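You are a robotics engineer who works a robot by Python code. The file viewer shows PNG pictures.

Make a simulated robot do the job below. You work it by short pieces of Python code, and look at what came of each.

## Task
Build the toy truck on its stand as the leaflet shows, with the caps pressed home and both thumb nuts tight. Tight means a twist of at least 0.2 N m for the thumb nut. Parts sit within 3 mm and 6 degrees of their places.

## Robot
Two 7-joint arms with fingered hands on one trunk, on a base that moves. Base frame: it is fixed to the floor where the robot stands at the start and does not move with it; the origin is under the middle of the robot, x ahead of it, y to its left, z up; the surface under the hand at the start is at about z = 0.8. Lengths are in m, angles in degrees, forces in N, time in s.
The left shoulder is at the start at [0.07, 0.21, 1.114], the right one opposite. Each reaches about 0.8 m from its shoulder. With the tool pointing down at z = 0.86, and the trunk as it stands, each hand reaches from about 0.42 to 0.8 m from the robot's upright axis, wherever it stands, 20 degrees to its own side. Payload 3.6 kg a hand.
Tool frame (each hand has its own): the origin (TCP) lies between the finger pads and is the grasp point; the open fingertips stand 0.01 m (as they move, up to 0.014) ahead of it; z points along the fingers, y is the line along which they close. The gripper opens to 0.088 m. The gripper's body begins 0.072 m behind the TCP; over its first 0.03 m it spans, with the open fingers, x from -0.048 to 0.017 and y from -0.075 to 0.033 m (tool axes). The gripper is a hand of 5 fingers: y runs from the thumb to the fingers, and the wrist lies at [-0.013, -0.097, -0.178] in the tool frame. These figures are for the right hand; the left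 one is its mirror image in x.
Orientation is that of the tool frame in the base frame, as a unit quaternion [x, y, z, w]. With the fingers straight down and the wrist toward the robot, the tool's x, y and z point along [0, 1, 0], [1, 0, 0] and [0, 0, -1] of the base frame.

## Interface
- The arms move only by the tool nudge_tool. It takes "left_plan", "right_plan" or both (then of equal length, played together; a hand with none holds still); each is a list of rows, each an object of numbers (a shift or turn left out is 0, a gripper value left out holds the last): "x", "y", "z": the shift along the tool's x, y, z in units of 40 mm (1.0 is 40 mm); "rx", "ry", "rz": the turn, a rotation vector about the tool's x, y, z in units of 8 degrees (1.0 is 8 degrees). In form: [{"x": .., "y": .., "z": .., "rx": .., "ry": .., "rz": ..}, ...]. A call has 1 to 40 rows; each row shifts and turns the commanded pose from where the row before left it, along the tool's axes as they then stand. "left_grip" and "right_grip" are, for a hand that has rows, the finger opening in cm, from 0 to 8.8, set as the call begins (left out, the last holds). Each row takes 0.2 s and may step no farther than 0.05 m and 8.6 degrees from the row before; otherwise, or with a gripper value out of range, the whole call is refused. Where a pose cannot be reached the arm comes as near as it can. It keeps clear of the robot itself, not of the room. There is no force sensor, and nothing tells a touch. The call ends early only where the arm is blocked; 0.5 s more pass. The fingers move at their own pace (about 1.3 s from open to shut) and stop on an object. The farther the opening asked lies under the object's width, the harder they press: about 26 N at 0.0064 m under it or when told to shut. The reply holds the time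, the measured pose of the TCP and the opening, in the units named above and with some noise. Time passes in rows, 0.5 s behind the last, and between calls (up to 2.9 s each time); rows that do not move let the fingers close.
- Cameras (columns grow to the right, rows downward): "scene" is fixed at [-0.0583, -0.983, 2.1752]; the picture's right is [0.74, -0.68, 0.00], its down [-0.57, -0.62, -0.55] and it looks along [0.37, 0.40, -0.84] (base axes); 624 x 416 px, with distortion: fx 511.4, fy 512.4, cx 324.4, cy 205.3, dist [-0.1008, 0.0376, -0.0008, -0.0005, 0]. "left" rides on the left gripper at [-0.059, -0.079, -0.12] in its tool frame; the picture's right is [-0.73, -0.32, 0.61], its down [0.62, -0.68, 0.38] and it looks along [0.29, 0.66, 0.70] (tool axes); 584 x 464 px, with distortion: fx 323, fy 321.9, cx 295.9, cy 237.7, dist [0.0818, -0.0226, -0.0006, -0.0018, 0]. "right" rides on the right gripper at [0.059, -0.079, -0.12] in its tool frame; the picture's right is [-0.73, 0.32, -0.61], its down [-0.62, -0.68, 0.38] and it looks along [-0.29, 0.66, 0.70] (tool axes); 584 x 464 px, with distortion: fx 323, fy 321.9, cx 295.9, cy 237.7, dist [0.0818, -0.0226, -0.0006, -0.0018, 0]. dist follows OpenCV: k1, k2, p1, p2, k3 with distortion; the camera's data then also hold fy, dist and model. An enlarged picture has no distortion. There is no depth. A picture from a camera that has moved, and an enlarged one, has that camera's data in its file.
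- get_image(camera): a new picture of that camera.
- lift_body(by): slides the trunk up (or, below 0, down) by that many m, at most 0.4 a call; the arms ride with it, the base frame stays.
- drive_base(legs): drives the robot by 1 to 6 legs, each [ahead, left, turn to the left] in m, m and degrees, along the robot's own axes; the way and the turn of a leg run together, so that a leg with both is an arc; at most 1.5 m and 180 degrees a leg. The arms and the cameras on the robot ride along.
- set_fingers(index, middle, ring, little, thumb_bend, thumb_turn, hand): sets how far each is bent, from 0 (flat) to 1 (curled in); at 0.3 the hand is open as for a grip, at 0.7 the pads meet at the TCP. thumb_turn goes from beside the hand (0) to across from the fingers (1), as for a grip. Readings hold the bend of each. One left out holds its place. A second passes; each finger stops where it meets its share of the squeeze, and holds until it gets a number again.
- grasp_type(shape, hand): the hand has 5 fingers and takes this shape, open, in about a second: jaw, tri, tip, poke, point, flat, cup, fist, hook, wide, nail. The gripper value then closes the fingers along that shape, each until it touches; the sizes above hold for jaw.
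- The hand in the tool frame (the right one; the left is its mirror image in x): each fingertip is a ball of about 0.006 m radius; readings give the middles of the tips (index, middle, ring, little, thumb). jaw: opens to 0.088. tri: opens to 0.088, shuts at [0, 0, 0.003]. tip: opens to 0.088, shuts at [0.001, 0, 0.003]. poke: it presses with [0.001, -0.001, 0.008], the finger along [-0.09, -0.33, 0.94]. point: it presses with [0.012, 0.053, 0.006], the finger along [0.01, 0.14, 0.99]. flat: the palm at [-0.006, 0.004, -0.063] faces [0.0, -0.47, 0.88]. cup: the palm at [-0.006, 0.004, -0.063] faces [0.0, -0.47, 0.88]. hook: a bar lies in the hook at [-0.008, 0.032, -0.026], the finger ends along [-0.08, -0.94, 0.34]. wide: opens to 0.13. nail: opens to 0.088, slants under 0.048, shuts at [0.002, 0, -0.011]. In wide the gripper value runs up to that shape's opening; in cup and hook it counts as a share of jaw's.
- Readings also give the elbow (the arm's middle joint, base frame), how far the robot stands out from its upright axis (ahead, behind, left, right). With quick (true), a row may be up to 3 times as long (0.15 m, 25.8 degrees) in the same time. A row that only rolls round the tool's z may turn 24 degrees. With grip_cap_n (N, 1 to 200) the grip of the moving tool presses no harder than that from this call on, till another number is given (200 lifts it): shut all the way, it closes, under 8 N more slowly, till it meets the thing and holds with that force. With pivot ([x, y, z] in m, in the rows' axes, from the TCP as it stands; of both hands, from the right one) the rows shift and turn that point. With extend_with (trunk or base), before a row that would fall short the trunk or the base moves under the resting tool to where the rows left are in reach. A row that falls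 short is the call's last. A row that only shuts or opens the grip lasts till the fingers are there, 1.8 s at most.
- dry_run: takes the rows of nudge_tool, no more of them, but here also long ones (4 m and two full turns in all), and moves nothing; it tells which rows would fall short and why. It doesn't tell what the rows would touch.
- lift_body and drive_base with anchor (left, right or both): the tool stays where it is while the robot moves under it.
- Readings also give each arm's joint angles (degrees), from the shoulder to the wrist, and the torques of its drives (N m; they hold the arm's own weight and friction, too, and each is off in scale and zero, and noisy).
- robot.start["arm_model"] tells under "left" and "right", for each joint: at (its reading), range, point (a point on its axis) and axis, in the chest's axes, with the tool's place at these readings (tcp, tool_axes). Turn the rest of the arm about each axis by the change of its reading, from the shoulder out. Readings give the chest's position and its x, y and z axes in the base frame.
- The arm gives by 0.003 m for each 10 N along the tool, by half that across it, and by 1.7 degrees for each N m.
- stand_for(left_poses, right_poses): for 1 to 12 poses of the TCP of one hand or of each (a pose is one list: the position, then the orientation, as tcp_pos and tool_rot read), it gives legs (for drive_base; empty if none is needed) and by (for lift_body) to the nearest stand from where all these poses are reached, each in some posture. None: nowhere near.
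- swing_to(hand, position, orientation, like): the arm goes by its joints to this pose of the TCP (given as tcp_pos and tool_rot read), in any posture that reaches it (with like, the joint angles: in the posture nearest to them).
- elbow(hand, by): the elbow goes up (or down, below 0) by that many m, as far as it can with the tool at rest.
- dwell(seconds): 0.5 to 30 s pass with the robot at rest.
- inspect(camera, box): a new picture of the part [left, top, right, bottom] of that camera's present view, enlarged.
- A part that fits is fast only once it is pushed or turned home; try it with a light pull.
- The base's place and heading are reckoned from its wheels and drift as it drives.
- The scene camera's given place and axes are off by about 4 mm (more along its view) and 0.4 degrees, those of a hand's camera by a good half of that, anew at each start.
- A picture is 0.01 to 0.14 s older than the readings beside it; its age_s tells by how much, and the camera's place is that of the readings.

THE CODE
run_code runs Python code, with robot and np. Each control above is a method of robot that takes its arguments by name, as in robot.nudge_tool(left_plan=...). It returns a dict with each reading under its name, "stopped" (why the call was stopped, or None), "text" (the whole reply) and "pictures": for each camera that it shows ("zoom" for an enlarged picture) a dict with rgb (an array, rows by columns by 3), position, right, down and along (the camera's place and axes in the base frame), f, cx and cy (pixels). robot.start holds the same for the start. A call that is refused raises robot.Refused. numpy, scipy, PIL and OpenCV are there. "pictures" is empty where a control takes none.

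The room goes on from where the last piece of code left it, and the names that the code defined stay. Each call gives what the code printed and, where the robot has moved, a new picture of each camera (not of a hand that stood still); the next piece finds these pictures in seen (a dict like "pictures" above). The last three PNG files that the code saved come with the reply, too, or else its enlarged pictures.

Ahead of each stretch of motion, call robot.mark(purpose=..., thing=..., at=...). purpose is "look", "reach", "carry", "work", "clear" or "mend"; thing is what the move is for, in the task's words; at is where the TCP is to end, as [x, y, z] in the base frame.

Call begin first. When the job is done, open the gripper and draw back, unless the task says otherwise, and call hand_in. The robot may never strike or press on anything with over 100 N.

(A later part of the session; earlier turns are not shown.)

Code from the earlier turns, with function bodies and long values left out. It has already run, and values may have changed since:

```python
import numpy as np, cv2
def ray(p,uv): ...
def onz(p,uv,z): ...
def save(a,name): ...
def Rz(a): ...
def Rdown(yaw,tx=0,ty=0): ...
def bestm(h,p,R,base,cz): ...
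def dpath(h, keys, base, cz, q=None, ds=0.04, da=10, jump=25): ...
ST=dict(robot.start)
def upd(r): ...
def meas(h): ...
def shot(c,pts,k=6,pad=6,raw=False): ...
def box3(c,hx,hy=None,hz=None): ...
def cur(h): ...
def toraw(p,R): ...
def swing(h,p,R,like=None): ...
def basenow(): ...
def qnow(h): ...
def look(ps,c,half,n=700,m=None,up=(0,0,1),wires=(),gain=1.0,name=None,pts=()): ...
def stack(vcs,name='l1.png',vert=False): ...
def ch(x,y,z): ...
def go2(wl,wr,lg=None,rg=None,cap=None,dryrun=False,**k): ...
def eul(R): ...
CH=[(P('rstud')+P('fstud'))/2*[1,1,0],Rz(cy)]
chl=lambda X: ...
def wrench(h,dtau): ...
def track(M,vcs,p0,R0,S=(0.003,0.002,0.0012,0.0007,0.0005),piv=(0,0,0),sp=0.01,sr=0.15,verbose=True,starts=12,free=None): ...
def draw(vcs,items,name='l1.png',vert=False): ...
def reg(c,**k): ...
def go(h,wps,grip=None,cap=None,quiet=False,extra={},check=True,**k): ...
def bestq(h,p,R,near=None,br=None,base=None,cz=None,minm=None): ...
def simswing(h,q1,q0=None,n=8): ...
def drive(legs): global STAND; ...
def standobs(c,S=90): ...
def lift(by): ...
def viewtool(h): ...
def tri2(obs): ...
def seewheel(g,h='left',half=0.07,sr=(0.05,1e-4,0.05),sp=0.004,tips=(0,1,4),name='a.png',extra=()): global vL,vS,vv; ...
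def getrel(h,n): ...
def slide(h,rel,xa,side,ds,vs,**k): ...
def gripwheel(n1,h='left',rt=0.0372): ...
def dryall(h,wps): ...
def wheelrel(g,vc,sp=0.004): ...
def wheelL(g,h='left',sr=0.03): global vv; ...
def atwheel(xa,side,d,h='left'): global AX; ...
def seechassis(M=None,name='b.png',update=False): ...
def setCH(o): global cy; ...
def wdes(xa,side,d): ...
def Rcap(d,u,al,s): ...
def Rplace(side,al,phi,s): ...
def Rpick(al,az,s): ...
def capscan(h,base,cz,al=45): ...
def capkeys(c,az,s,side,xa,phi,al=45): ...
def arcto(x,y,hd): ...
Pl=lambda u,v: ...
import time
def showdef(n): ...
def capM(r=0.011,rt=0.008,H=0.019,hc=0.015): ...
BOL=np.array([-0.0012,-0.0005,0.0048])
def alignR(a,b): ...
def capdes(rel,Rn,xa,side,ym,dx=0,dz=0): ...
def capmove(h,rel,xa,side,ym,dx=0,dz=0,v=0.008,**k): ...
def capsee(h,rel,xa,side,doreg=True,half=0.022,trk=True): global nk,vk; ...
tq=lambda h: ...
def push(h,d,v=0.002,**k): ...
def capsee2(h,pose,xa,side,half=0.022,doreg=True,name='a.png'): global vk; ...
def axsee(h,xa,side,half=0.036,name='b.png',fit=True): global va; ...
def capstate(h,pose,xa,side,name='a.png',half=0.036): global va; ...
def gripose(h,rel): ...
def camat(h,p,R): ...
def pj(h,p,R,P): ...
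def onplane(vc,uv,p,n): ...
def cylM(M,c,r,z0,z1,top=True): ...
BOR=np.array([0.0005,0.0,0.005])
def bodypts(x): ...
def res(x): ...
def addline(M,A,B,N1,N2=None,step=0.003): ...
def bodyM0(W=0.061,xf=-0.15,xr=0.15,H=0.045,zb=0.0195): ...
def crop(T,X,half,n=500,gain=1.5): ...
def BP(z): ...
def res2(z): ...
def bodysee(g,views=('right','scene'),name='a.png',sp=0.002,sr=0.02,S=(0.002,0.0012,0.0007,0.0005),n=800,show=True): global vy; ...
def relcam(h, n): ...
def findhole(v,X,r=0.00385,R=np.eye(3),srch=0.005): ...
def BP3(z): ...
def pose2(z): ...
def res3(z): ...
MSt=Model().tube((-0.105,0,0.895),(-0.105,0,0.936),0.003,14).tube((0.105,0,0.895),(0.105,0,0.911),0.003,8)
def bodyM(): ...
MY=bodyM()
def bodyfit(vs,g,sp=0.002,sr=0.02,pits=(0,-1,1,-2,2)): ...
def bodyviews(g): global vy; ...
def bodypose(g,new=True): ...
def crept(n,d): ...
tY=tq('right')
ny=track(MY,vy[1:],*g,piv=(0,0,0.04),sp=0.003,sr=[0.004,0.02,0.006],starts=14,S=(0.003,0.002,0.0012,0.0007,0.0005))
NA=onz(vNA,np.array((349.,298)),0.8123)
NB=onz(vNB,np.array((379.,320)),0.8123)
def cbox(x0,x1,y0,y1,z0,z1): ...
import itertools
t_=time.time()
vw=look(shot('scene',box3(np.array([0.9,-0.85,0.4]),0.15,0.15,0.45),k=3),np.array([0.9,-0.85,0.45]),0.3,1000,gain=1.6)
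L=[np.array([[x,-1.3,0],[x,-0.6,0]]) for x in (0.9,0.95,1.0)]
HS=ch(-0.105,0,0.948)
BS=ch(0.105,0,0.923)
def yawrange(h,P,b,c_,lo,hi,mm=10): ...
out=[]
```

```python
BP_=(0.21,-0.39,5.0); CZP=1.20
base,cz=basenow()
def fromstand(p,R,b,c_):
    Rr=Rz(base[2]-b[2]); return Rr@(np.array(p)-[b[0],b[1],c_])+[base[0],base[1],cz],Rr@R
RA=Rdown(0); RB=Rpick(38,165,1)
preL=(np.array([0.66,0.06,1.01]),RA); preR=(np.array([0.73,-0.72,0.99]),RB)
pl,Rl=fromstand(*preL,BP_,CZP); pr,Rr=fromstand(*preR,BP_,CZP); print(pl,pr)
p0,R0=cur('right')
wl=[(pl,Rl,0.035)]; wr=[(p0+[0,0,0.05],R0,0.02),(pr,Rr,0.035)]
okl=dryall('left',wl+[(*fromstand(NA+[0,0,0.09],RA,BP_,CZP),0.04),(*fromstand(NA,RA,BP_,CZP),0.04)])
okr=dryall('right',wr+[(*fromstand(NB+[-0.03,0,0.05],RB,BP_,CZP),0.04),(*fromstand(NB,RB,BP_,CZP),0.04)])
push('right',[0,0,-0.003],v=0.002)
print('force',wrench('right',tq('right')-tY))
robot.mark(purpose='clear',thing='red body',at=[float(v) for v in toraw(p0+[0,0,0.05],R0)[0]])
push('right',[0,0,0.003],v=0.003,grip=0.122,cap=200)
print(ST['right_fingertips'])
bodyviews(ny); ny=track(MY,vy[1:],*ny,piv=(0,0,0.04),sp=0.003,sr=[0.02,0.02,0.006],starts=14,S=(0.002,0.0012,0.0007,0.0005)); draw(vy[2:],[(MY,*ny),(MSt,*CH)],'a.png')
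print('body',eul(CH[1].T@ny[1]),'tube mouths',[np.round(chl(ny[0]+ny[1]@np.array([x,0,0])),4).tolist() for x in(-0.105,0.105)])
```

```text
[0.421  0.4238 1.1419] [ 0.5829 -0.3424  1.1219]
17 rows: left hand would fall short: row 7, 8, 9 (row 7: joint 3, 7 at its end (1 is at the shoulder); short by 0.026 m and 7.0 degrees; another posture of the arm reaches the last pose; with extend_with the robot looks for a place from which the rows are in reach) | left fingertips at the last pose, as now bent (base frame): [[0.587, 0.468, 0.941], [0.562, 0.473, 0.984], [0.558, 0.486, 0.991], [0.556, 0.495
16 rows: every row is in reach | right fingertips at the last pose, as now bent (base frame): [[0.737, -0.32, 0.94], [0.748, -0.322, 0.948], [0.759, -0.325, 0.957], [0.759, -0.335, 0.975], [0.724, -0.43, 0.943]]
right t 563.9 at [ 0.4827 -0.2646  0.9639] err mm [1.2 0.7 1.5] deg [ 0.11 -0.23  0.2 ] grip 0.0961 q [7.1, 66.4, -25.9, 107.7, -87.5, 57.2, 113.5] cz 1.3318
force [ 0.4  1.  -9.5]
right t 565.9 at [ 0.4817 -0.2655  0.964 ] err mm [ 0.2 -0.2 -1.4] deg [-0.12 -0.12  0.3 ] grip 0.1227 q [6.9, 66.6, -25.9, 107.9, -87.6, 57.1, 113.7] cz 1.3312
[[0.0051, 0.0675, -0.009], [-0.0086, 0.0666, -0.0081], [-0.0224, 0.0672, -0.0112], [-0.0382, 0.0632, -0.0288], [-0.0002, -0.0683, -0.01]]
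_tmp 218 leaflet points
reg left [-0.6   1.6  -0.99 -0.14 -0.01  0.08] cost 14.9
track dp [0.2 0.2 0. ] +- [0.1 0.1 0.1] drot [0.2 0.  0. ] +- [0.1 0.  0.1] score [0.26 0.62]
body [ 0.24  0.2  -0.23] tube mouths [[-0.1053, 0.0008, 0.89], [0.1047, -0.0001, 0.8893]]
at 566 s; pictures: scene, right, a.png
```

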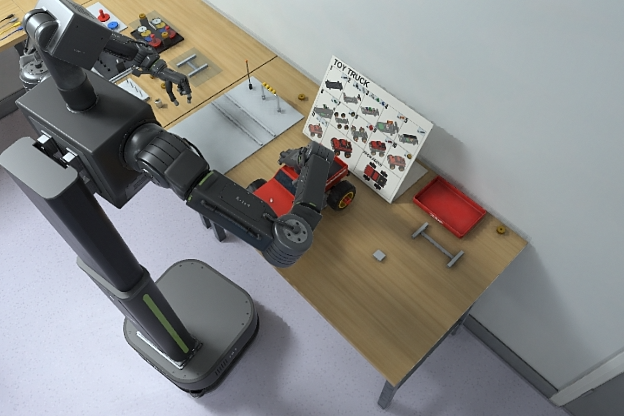

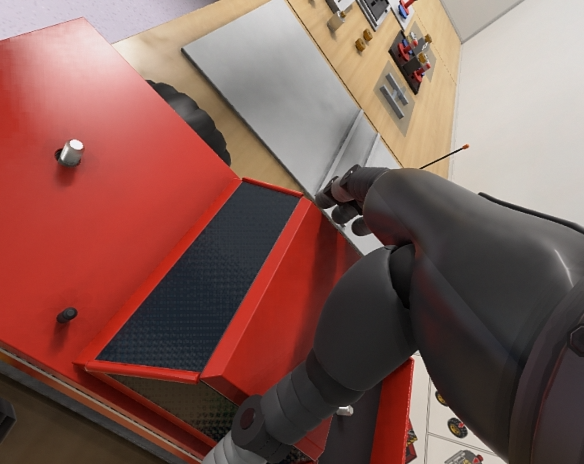

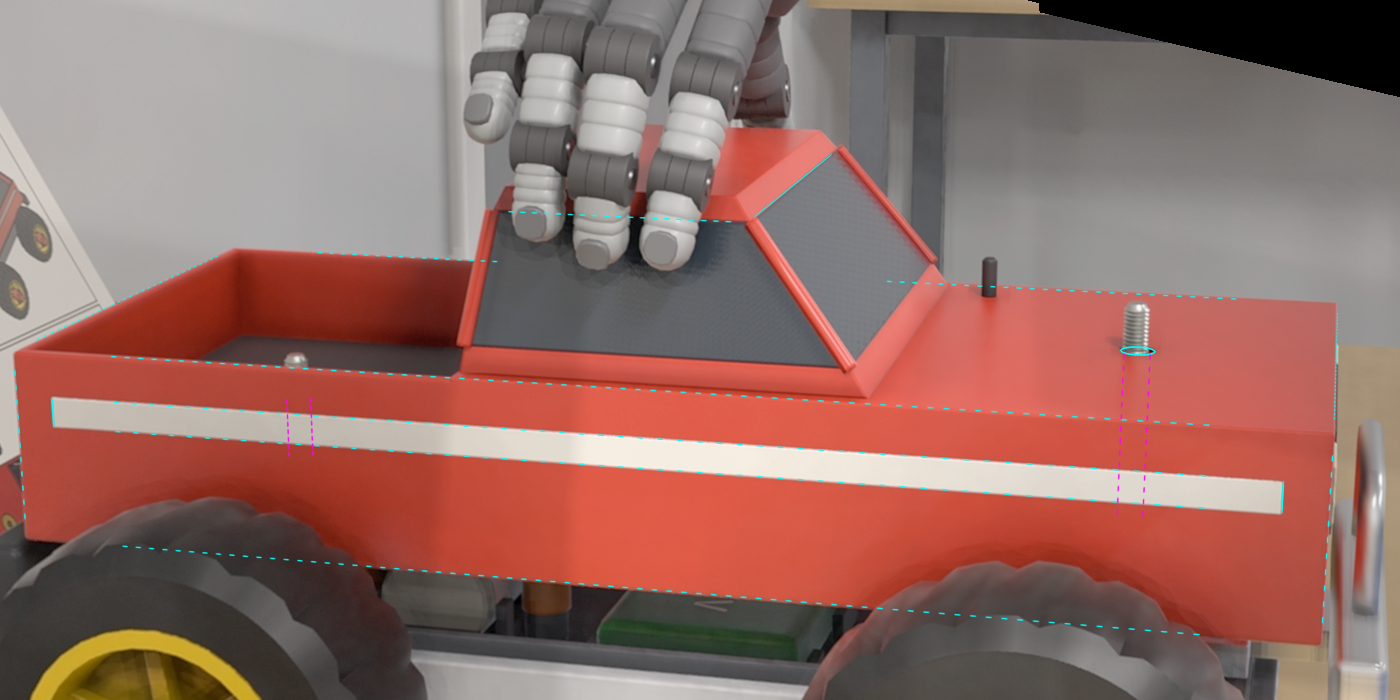

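```python
vL_body=dict(vy[2]); PBODY=ny
robot.mark(purpose='reach',thing='far thumb nut',at=[0.879,-0.767,0.81])
p0,R0=cur('right')
go('right',[(p0+[0,0,0.05],R0,0.02),(pr,Rr,0.035)],grip=0.088)
keys=[(preL[0],RA),(NA+[0,0,0.09],RA),(NA,RA)]
m,qs=dpath('left',keys,BP_,CZP); print(m,qs)
q1=bestq('left',pl,Rl,near=qs[0]); print(np.degrees(qnow('left')).round()); simswing('left',q1)
X=ch(0,0,0.92); sT=shot('scene',box3(X,0.17,0.13,0.06),k=6); vT=look(sT,X,0.19,1500,1300,gain=1.5)
o=track(MY,[vT,vL_body],*PBODY,piv=(0,0,0.04),sp=0.002,sr=0.006,starts=6,S=(0.0012,0.0007,0.0005)); PBODY=o
draw([vT],[(MY,*o),(MSt,*CH)],'a.png'); print(np.round(chl(o[0]),4),eul(CH[1].T@o[1]))
```

```text
right t 568.7 at [ 0.5823 -0.3408  1.1204] err mm [-0.6  1.6 -1.5] deg [-0.19  0.2   0.28] grip 0.0863 q [2.3, 100.7, -22.0, 114.9, -68.4, 18.2, 103.6] cz 1.3312
28.564850094547364 [[ 111.   88. -113.  111.   76.  -53.   23.]
 [  79.   58.  -96.   66.   88.  -37.    5.]
 [  68.   51.  -95.   54.   94.  -27.   -4.]]
posture [ 112.   88. -114.  111.   77.  -53.   23.] margin 28 branch 3
[  83.   58. -128.   88.   -3.   42.   91.]
[0.409 0.211 0.967] z [-0.19 -0.51 -0.84] low [0.369 0.245 0.946] far x [0.472 0.228 0.979]
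[0.466 0.239 1.   ] z [ 0.08 -0.48 -0.87] low [0.424 0.265 0.973] far x [0.521 0.268 1.023]
[0.507 0.278 1.034] z [ 0.28 -0.38 -0.88] low [0.464 0.297 1.004] far x [0.552 0.316 1.066]
[0.53  0.323 1.066] z [ 0.39 -0.24 -0.89] low [0.485 0.335 1.034] far x [0.579 0.301 1.083]
[0.534 0.366 1.092] z [ 0.42 -0.11 -0.9 ] low [0.487 0.371 1.06 ] far x [0.587 0.352 1.107]
[0.522 0.4   1.11 ] z [ 0.37 -0.01 -0.93] low [0.473 0.4   1.082] far x [0.576 0.394 1.122]
[0.496 0.422 1.123] z [ 0.27  0.04 -0.96] low [0.445 0.417 1.1  ] far x [0.552 0.421 1.129]
[0.462 0.43  1.133] z [ 0.14  0.04 -0.99] low [0.408 0.423 1.116] far x [0.518 0.431 1.131]
[0.421 0.424 1.142] z [-0.  0. -1.] low [0.476 0.423 1.132] far x [0.483 0.411 1.212]
track dp [0.1 0.  0. ] +- [0.1 0.1 0.1] drot [ 0.1 -0.   0.1] +- [0.1 0.  0.1] score [0.19 0.62]
[-0.0003  0.0004  0.8897] [ 0.3   0.18 -0.14]
at 569 s; pictures: scene, right, a.png
```

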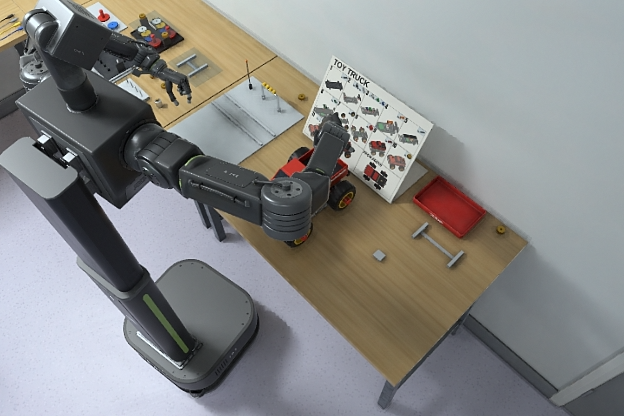

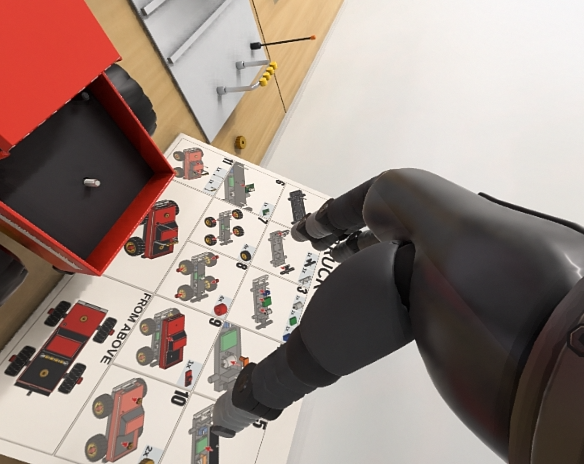

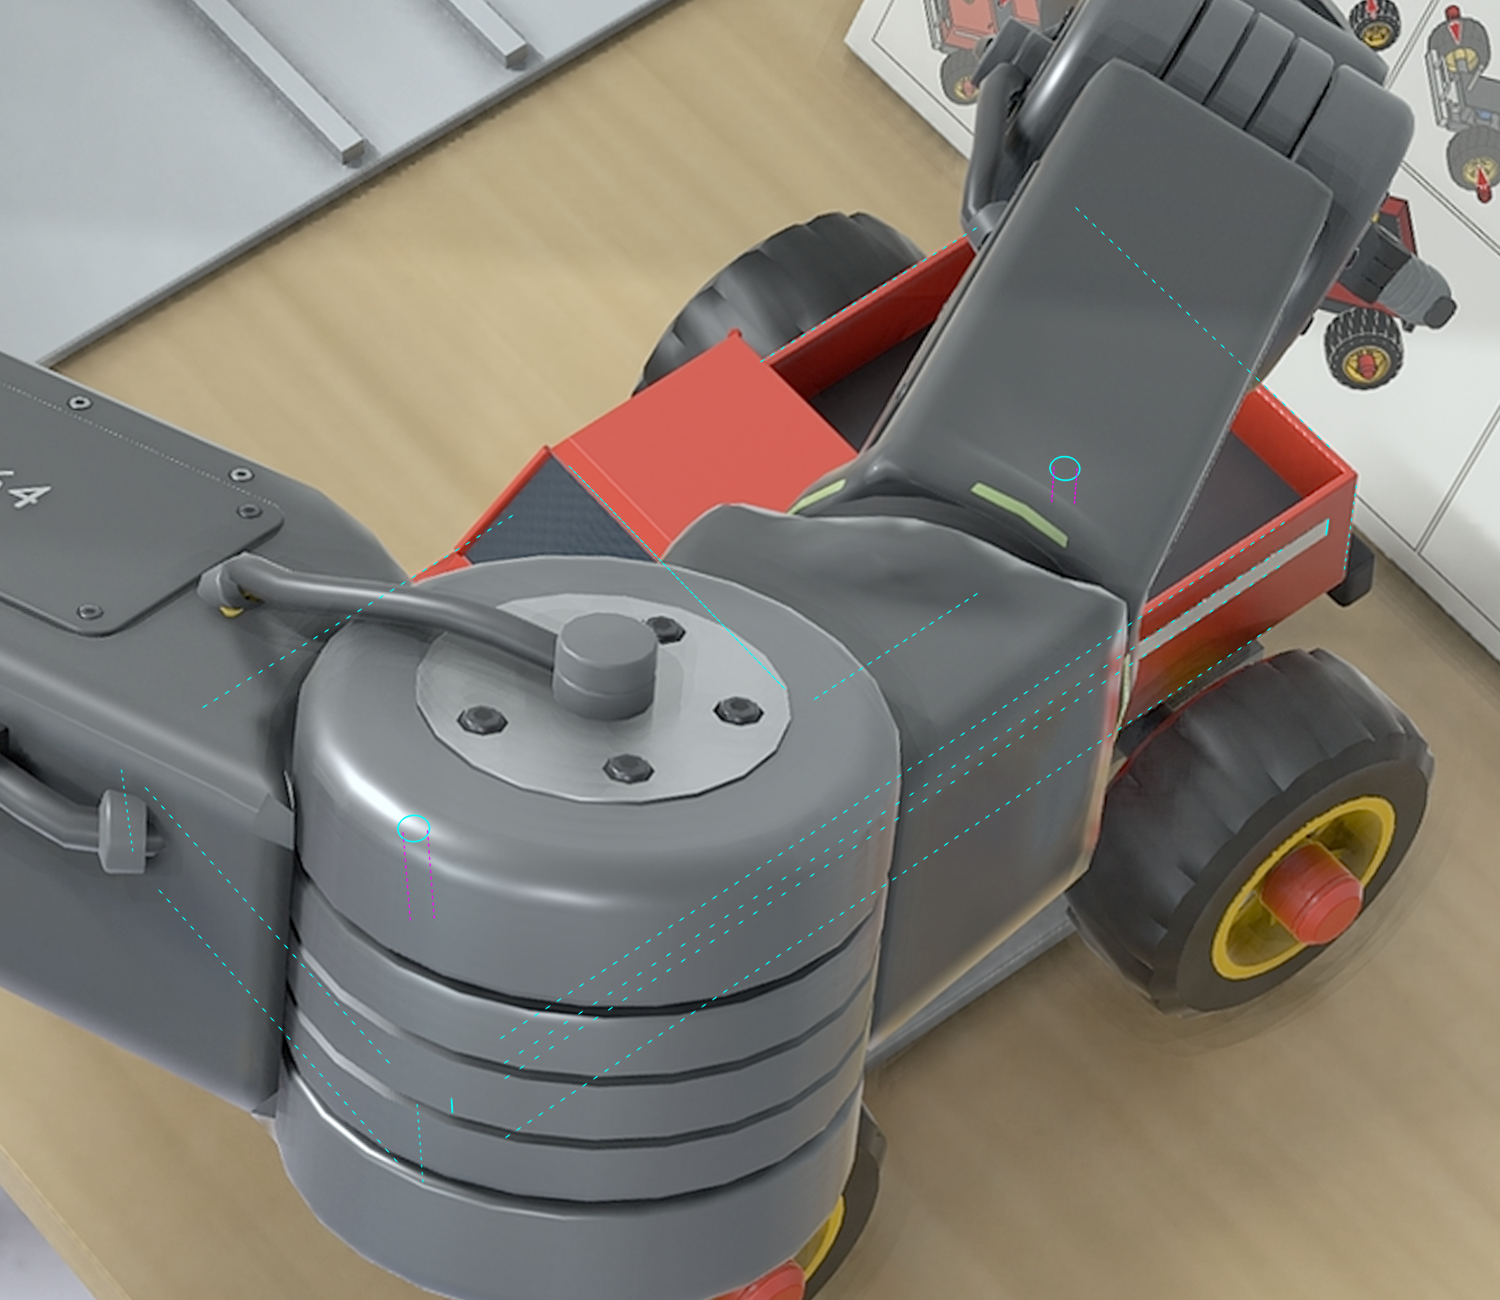

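```python
reg('right')
TRB=shot('right',box3(np.array([0.697,0.17,0.86]),0.03,0.11,0.09),k=6); TNA=shot('right',box3(NA,0.025),k=6)
SRB=shot('scene',box3(np.array([0.697,0.17,0.86]),0.03,0.11,0.09),k=6)
robot.mark(purpose='reach',thing='both thumb nuts',at=[0.803,0.088,0.81])
swing('left',pl,Rl,like=q1)
drive(arcto(*BP_))
print(basenow())
standobs('right'); print(standobs('left'))
```

```text
_tmp 220 leaflet points
reg right [-1.29 -0.3   0.02 -0.07 -0.08  0.05] cost 7.2
left t 570.9 at [0.4222 0.4245 1.1413] err mm [ 1.2  0.6 -0.6] deg [-0.16 -0.01 -0.16] grip 0.0317 q [105.9, 86.0, -109.0, 110.4, 76.0, -51.7, 23.5] cz 1.3331
base [0.2112, -0.3833, 5.3] cz 1.3332 []
((np.float64(0.21535501208361163), np.float64(-0.38488552482997396), 5.3), 1.3332)
_tmp 80 leaflet points
stand 5 [-1.79 -2.14  0.47] +- [1.1  0.99 0.12] cost 1.7
_tmp 78 leaflet points
stand 5 [-1.25 -1.97  0.42] +- [0.7  0.74 0.08] cost 3.8
True
at 574 s; pictures: scene, right, left, 5690_zoom.png, 5691_zoom.png, 5692_zoom.png
```

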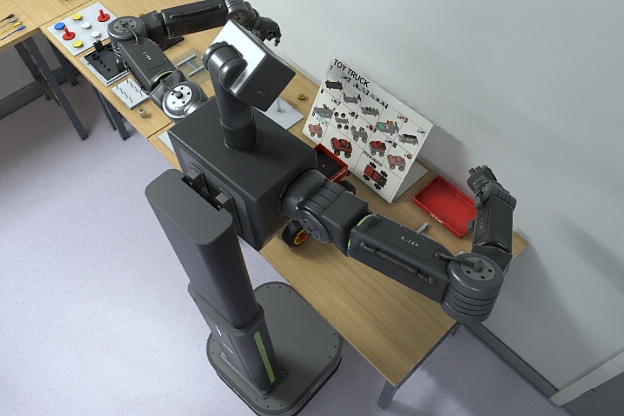

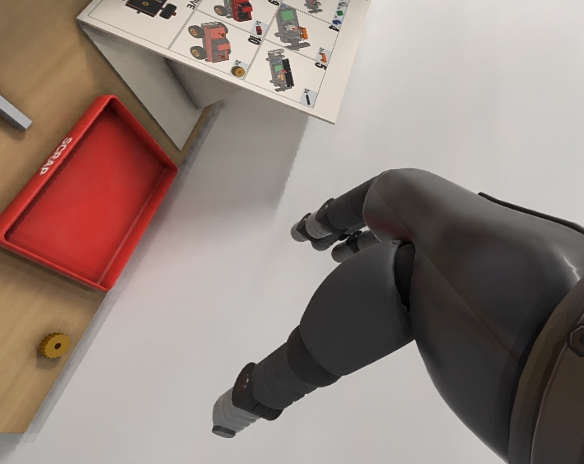

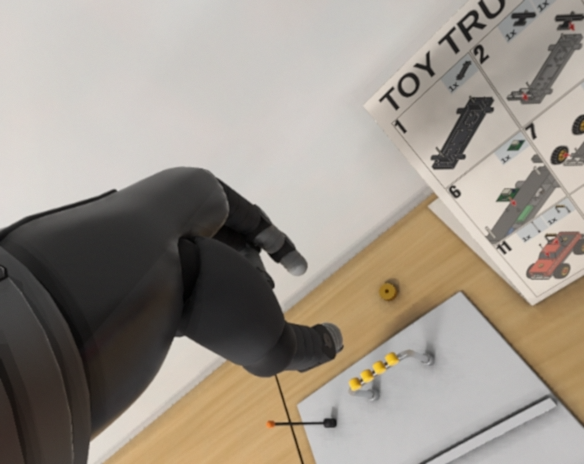

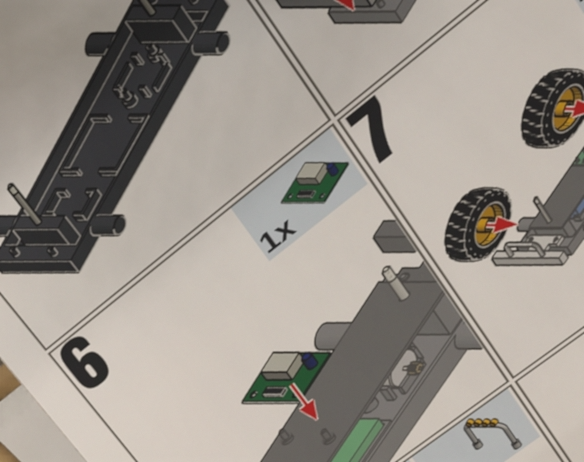

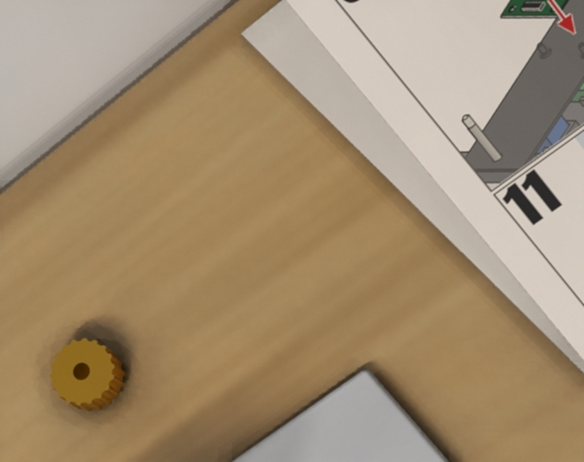

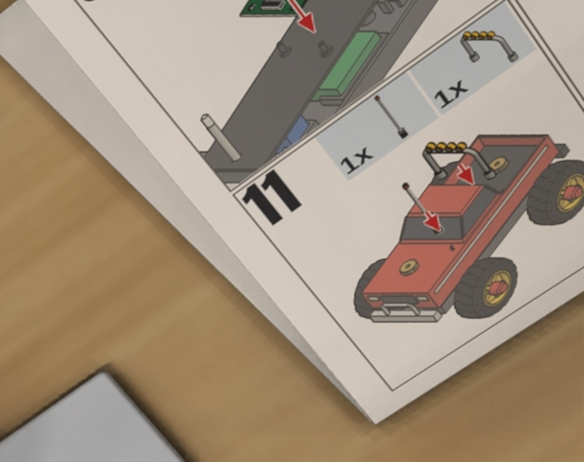

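```python
import time
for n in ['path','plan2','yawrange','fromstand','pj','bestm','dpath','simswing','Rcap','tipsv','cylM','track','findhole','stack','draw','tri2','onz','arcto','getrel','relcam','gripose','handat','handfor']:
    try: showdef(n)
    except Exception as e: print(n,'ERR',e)
for h in ['left','right']:
    print(h,cur(h)[0].round(4),eul(cur(h)[1]) if True else '',ST[h+'_grip_width'],ST[h+'_joints'] if h+'_joints' in ST else '')
print([k for k in ST.keys()])
print(NA,NB,HS,BS,ST['chest position'],ST['robot x, y, heading'],basenow())
```

```text
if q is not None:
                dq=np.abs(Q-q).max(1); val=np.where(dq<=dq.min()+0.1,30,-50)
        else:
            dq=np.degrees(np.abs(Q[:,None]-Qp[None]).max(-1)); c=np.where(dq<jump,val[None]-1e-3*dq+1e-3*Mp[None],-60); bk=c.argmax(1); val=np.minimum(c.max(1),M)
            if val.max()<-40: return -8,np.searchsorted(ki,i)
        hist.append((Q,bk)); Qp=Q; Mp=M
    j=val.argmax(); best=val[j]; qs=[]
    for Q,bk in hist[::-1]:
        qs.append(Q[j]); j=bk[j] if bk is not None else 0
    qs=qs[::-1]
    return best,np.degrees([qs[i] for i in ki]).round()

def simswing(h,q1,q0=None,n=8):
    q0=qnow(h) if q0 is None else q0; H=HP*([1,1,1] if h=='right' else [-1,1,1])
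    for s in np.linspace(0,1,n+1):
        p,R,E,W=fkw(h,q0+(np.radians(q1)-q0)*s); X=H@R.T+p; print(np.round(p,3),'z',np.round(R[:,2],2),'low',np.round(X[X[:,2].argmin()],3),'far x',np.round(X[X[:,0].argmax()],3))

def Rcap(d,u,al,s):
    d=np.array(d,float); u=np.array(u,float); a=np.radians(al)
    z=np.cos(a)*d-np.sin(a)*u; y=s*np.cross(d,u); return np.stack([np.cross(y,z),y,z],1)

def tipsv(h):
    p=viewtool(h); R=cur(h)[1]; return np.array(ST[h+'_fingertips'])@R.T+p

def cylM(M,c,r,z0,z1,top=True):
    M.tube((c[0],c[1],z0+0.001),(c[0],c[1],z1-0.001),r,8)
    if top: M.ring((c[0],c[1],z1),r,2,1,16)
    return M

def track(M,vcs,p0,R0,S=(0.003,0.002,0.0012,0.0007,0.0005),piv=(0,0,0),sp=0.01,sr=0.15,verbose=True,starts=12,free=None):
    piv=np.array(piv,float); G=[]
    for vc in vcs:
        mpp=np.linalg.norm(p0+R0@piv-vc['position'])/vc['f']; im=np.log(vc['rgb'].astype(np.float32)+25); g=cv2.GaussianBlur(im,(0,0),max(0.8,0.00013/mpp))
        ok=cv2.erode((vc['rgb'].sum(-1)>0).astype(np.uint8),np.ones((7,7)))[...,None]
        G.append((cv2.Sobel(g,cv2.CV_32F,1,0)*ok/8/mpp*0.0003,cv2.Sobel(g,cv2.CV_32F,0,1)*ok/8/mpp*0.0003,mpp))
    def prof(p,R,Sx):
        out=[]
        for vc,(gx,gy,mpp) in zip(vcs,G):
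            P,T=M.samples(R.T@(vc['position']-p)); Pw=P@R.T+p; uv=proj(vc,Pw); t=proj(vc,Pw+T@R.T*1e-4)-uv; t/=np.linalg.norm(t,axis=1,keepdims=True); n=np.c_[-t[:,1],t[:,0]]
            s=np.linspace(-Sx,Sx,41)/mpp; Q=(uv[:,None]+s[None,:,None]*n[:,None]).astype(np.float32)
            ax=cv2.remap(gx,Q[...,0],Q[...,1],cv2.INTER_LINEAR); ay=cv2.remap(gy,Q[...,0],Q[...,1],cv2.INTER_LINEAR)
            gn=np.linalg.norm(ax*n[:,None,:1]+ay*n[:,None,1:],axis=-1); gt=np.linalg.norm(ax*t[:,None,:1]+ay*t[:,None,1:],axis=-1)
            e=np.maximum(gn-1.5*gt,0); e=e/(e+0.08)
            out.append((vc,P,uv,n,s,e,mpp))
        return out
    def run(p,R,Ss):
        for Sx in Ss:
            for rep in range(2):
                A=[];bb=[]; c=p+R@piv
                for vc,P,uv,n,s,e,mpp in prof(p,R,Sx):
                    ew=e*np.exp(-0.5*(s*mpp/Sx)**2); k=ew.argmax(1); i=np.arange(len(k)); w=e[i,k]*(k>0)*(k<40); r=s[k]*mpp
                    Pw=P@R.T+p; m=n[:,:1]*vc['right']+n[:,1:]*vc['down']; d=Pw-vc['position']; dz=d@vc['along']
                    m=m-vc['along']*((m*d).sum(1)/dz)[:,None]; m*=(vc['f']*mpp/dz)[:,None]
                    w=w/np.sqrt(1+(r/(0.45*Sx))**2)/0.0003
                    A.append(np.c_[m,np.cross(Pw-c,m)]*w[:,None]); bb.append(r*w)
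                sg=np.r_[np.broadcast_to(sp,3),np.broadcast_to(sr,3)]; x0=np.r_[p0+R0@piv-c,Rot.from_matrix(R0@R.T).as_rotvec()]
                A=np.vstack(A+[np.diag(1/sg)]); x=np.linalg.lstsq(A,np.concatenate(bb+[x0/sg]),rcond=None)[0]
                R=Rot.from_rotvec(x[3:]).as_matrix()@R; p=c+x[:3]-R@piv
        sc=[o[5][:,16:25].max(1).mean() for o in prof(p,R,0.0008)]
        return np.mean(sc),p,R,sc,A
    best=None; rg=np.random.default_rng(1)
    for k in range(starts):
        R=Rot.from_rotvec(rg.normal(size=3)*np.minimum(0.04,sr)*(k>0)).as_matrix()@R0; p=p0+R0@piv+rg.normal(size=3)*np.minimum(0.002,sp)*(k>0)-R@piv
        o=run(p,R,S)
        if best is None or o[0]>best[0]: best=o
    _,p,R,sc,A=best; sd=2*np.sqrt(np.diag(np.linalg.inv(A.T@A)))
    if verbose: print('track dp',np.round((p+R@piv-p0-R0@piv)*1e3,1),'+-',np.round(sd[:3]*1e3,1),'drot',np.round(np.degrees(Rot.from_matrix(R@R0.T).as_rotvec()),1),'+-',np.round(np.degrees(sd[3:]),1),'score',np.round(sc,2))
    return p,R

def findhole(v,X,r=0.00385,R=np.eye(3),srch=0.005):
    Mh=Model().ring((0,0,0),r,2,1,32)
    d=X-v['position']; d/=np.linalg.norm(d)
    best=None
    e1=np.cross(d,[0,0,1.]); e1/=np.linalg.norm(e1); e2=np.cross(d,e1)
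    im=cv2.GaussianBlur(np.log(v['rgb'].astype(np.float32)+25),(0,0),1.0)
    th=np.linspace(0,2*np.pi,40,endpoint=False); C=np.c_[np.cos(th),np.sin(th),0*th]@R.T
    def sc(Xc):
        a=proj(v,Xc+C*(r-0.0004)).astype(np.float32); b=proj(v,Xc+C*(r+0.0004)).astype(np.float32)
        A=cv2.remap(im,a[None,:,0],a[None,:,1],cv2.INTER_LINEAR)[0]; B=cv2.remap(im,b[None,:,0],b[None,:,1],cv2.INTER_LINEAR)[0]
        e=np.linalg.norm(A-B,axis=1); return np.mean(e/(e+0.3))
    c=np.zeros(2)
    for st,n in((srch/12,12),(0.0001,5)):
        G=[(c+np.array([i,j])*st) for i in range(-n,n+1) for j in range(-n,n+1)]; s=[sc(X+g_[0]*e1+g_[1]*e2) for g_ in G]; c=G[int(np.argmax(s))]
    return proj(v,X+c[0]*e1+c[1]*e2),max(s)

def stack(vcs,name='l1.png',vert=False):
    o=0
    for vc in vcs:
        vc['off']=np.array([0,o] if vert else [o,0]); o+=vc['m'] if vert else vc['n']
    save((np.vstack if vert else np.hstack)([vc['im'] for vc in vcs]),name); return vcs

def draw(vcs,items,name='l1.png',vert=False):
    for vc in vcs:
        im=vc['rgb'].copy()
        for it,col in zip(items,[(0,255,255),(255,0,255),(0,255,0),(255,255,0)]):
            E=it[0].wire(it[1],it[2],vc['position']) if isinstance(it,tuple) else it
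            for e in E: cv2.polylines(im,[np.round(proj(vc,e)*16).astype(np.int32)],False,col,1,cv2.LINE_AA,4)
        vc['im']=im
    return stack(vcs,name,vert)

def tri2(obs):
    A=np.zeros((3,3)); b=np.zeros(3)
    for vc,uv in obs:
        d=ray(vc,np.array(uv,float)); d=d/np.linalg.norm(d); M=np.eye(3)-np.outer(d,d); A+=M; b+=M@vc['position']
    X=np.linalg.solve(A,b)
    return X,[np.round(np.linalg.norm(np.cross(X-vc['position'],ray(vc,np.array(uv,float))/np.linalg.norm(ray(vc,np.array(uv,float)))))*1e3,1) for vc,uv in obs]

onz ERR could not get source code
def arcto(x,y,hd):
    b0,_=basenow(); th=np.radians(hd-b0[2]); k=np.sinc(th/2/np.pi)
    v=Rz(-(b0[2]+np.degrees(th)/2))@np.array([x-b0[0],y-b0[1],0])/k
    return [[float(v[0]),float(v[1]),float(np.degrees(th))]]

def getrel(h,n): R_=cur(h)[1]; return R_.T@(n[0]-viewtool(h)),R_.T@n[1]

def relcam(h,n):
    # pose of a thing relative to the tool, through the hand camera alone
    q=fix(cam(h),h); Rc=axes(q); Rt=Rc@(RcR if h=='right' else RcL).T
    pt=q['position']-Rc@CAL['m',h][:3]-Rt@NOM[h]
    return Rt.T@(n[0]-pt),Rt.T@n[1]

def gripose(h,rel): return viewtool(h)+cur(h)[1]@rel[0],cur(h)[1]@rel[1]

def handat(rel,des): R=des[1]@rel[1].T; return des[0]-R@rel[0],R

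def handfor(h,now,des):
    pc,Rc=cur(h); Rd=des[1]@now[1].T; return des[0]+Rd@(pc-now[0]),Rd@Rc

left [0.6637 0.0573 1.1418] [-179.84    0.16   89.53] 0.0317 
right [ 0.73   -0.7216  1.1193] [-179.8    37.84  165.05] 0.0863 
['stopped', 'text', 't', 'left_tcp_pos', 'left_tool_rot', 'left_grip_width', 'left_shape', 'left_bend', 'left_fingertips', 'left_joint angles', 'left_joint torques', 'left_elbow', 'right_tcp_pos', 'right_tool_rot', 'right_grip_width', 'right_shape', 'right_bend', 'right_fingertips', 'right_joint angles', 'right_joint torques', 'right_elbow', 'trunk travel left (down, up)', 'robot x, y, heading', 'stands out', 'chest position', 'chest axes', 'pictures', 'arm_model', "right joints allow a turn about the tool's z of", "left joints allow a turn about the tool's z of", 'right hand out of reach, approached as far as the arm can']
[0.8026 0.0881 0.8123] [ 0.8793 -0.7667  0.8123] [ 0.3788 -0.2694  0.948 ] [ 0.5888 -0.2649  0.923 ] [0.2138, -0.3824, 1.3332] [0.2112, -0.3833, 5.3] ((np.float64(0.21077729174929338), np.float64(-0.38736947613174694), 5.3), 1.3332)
at 574 s; pictures: none, as the robot has not moved
```

```python
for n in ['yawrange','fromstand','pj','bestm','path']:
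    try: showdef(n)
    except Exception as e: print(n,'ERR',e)
NV={}
for h,N in (('left',NA),('right',NB)):
    c=N-[0,0,0.006]
    T=shot(h,box3(c,0.05,0.05,0.02),k=6)
    NV[h,0]=T
    print(h,None if T is None else (len(T),T[0]['position'].round(3)))
vs=[look(NV[h,0],N-[0,0,0.006],0.045,700,gain=1.3) for h,N in (('left',NA),('right',NB)) if NV[h,0]]
stack(vs,'a.png')
```

```text
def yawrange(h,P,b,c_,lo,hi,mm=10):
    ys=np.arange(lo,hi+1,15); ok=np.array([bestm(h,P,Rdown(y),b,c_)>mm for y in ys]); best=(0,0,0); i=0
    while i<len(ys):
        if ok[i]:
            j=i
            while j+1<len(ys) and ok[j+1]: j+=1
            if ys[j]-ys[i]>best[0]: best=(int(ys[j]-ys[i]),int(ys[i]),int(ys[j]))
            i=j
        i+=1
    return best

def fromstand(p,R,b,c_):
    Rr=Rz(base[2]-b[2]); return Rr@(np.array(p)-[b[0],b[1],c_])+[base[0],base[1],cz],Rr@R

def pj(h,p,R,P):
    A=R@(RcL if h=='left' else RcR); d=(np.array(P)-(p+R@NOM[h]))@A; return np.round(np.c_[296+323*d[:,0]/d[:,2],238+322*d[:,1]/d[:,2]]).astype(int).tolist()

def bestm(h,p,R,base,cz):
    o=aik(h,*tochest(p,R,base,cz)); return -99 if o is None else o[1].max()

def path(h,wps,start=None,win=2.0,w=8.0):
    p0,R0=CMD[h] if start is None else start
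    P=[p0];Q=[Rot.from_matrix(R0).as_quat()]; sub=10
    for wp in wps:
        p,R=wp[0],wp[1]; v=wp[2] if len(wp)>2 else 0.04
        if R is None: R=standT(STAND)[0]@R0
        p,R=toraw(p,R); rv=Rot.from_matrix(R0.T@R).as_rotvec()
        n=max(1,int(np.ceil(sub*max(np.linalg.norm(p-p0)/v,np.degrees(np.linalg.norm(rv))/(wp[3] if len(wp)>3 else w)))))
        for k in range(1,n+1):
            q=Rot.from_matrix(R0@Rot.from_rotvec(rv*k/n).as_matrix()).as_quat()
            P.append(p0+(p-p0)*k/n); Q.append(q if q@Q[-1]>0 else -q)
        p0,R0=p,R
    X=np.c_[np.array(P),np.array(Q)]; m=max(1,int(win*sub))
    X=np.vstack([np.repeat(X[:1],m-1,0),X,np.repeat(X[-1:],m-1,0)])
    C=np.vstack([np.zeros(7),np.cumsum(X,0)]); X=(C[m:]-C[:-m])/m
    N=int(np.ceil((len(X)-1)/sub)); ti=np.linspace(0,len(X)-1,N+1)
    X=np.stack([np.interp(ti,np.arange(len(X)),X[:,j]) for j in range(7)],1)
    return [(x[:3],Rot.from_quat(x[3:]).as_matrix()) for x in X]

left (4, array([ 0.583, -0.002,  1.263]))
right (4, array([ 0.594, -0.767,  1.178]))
at 574 s; pictures: a.png
```

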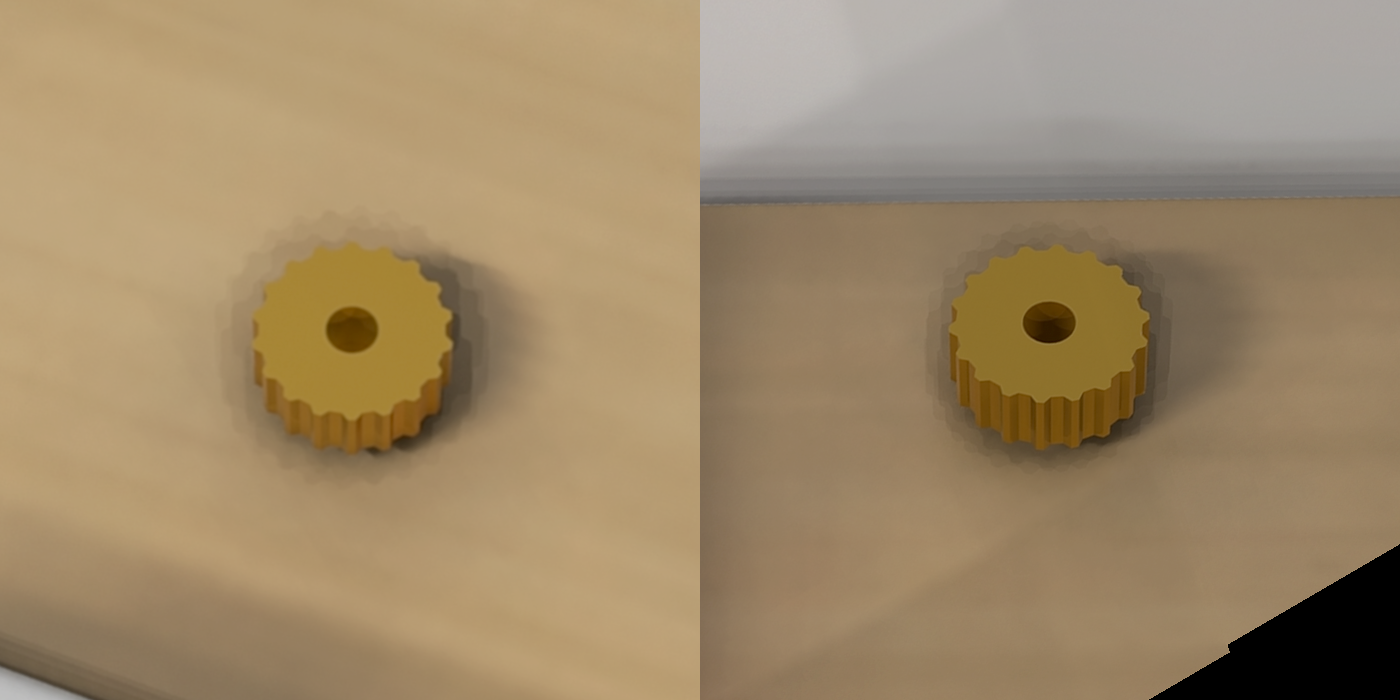

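```python
robot.mark(purpose='reach',thing='both thumb nuts',at=[float(v) for v in toraw(NA,RA)[0]])
lift(-0.13)
upd(robot.grasp_type(shape='tri',hand='left')); print(ST['left_grip_width'],ST['left_fingertips'])
upd(robot.grasp_type(shape='tip',hand='right')); print(ST['right_grip_width'],ST['right_fingertips'])
for h,N in (('left',NA),('right',NB)):
    c=N-[0,0,0.006]
    NV[h,1]=shot(h,box3(c,0.05,0.05,0.02),k=6)
vs=[look(NV[h,1],N-[0,0,0.006],0.045,700,gain=1.3) for h,N in (('left',NA),('right',NB)) if NV[h,1]]
stack(vs,'a.png')
```

```text
left t 576.0 at [0.6624 0.0586 1.0123] err mm [-1.2  1.3  0.5] deg [-0.   -0.16  0.  ] grip 0.0317 q [102.7, 86.0, -105.9, 110.3, 76.0, -51.8, 23.4] cz 1.2054
right t 576.0 at [ 0.7294 -0.7199  0.9907] err mm [-0.6  1.7  1.4] deg [ 0.09 -0.12  0.04] grip 0.0863 q [2.2, 100.1, -22.1, 114.8, -69.3, 18.2, 104.0] cz 1.2054
0.0797 [[-0.0056, 0.0465, 0.0021], [0.0076, 0.0433, 0.004], [0.0207, -0.0065, -0.0475], [0.0301, -0.0072, -0.0521], [-0.0005, -0.0504, 0.0006]]
0.082 [[0.0002, 0.0482, 0.0021], [-0.0078, -0.0032, -0.0349], [-0.0222, -0.0071, -0.0416], [-0.0304, -0.008, -0.0456], [0.0002, -0.0504, 0.0015]]
at 579 s; pictures: scene, right, left, a.png
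```

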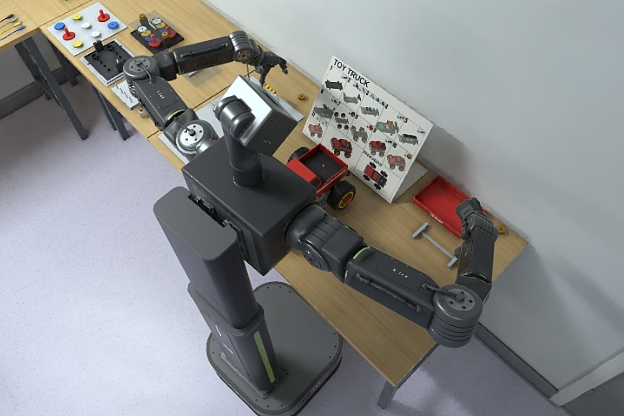

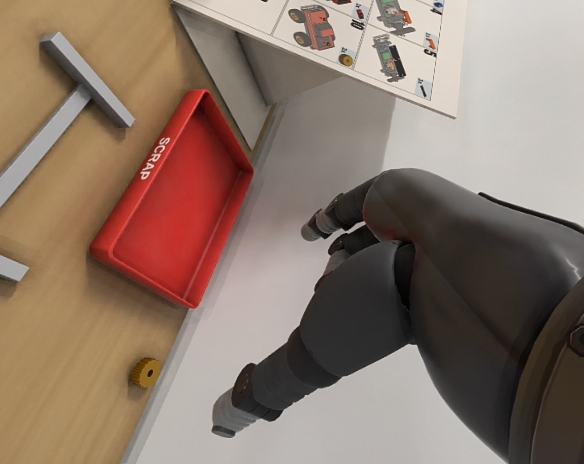

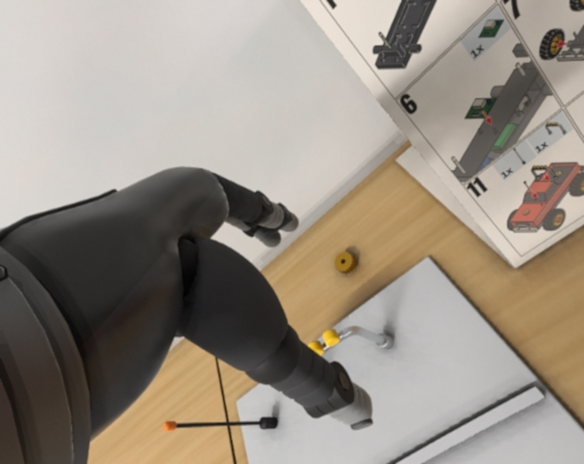

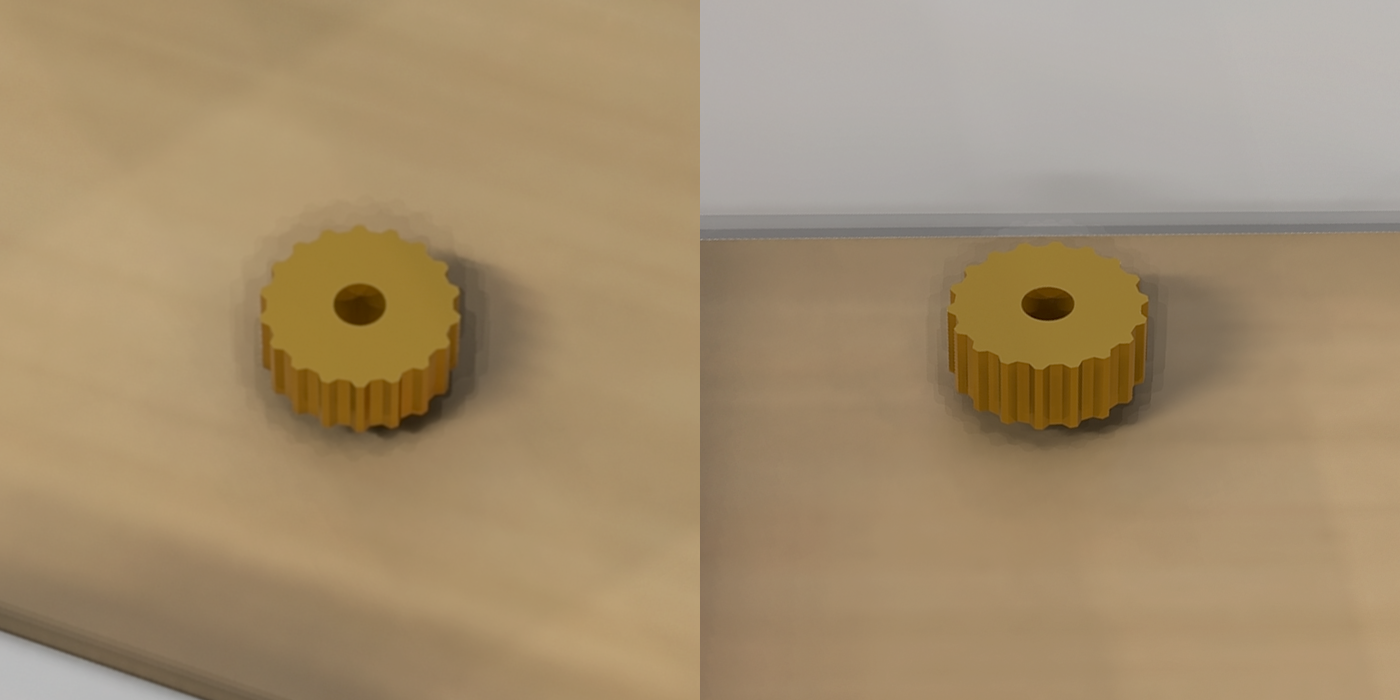

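```python
def nutc(T,N,name=None):
    v=look(T,N,0.02,600,gain=1.3)
    uv,s=findhole(v,N,r=0.0034,srch=0.006)
    return v,uv,s
def onz_(v,uv,z):
    d=ray(v,np.array(uv,float)); return v['position']+d*(z-v['position'][2])/d[2]
for h,N in (('left',NA),('right',NB)):
    ob=[]
    for k in (0,1):
        v,uv,s=nutc(NV[h,k],N); ob.append((v,uv)); print(h,k,np.round(s,2),onz_(v,uv,0.8123).round(4))
    print(tri2(ob))
for h in ('left','right'):
    print(h,'cur',cur(h)[0].round(4),'meas',meas(h)[0].round(4),'viewtool',viewtool(h).round(4))
print(RA.round(2),RB.round(2))
```

```text
left 0 0.82 [0.8026 0.0879 0.8123]
left 1 0.82 [0.8057 0.0881 0.8123]
(array([0.7959, 0.0847, 0.8263]), [np.float64(0.5), np.float64(0.5)])
right 0 0.82 [ 0.8792 -0.7667  0.8123]
right 1 0.83 [ 0.8815 -0.7665  0.8123]
(array([ 0.875 , -0.7666,  0.8177]), [np.float64(0.1), np.float64(0.1)])
left cur [0.6637 0.0573 1.0118] meas [0.6625 0.0586 1.0119] viewtool [0.6642 0.0587 1.0123]
right cur [ 0.73   -0.7216  0.9893] meas [ 0.7295 -0.7199  0.9903] viewtool [ 0.7281 -0.7218  0.9908]
[[ 0.  1.  0.]
 [ 1.  0.  0.]
 [ 0.  0. -1.]] [[-0.76  0.26  0.59]
 [ 0.2   0.97 -0.16]
 [-0.62  0.   -0.79]]
at 581 s; pictures: none, as the robot has not moved
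```

```python
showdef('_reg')
for h in ('left','right'):
    try: reg(h)
    except Exception as e: print(h,'ERR',e)
for h,N in (('left',NA),('right',NB)):
    c=N-[0,0,0.006]
    NV[h,1]=shot(h,box3(c,0.03,0.03,0.02),k=6)
    ob=[]
    for k in (0,1):
        v,uv,s=nutc(NV[h,k],N); ob.append((v,uv)); print(h,k,np.round(s,2),onz_(v,uv,0.8123).round(4))
    print(tri2(ob))
    print(h,'cur',cur(h)[0].round(4),'meas',meas(h)[0].round(4),'viewtool',viewtool(h).round(4))
save(np.zeros((8,8,3),np.uint8),'z.png')
```

```text
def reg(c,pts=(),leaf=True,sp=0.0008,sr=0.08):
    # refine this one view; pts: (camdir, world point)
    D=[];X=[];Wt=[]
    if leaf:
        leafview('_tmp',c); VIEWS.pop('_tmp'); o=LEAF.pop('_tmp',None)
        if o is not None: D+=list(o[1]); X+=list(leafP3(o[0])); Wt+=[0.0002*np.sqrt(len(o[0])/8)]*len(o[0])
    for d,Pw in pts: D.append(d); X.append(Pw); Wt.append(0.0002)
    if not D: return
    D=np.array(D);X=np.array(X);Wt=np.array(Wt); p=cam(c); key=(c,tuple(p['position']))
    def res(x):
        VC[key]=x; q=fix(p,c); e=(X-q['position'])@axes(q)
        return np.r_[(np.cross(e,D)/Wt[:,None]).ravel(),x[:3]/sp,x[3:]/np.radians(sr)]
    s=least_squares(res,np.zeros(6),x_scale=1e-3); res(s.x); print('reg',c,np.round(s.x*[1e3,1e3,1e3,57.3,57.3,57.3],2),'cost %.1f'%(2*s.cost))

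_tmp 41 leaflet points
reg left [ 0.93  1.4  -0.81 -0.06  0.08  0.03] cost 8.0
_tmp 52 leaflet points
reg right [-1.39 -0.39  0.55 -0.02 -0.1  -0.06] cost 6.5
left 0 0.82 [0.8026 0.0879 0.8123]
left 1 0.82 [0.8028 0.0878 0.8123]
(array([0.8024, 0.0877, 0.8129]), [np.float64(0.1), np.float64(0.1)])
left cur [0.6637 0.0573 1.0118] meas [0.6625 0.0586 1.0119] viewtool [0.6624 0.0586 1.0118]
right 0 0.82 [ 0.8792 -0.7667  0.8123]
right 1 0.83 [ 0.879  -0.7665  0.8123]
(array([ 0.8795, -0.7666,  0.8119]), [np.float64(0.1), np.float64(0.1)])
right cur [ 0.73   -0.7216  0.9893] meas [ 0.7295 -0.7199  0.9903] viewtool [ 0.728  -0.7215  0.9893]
at 590 s; pictures: z.png
```

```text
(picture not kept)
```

```python
NA=np.array([0.8027,0.0878,0.8123]); NB=np.array([0.8792,-0.7666,0.8123])
ZB=0.7993+0.0080
ballA=np.r_[NA[:2],ZB]; ballB=np.r_[NB[:2],ZB]
gA=ballA-RA@BOL+(cur('left')[0]-viewtool('left')); gB=ballB-RB@BOR+(cur('right')[0]-viewtool('right'))
print(gA,gB)
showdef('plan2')
wl=[(gA+[-0.012,0,0.10],RA,0.035),(gA+[0,0,0.035],RA,0.025)]
wr=[(gB+[-0.04,0,0.07],RB,0.035),(gB+[-0.015,0,0.03],RB,0.02)]
go2(wl+[(gA,RA,0.01)],wr+[(gB,RB,0.01)],dryrun=True)
print(pj('left',wl[-1][0],RA,[NA]),pj('right',wr[-1][0],RB,[NB]))
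```

```text
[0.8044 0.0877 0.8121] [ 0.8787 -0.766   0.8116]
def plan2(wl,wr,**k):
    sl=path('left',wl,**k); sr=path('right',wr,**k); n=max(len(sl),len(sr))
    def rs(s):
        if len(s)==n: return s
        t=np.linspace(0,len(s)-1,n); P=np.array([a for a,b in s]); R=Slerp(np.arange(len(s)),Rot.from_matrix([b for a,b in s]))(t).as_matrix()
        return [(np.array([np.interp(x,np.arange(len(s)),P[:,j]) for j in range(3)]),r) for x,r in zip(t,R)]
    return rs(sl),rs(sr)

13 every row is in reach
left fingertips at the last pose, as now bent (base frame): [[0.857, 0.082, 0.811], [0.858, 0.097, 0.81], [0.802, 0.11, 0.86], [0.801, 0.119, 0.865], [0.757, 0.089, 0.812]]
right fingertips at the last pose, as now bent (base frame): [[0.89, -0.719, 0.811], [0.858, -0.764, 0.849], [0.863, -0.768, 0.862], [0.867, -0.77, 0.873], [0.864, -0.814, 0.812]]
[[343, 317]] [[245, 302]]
at 592 s; pictures: scene
```

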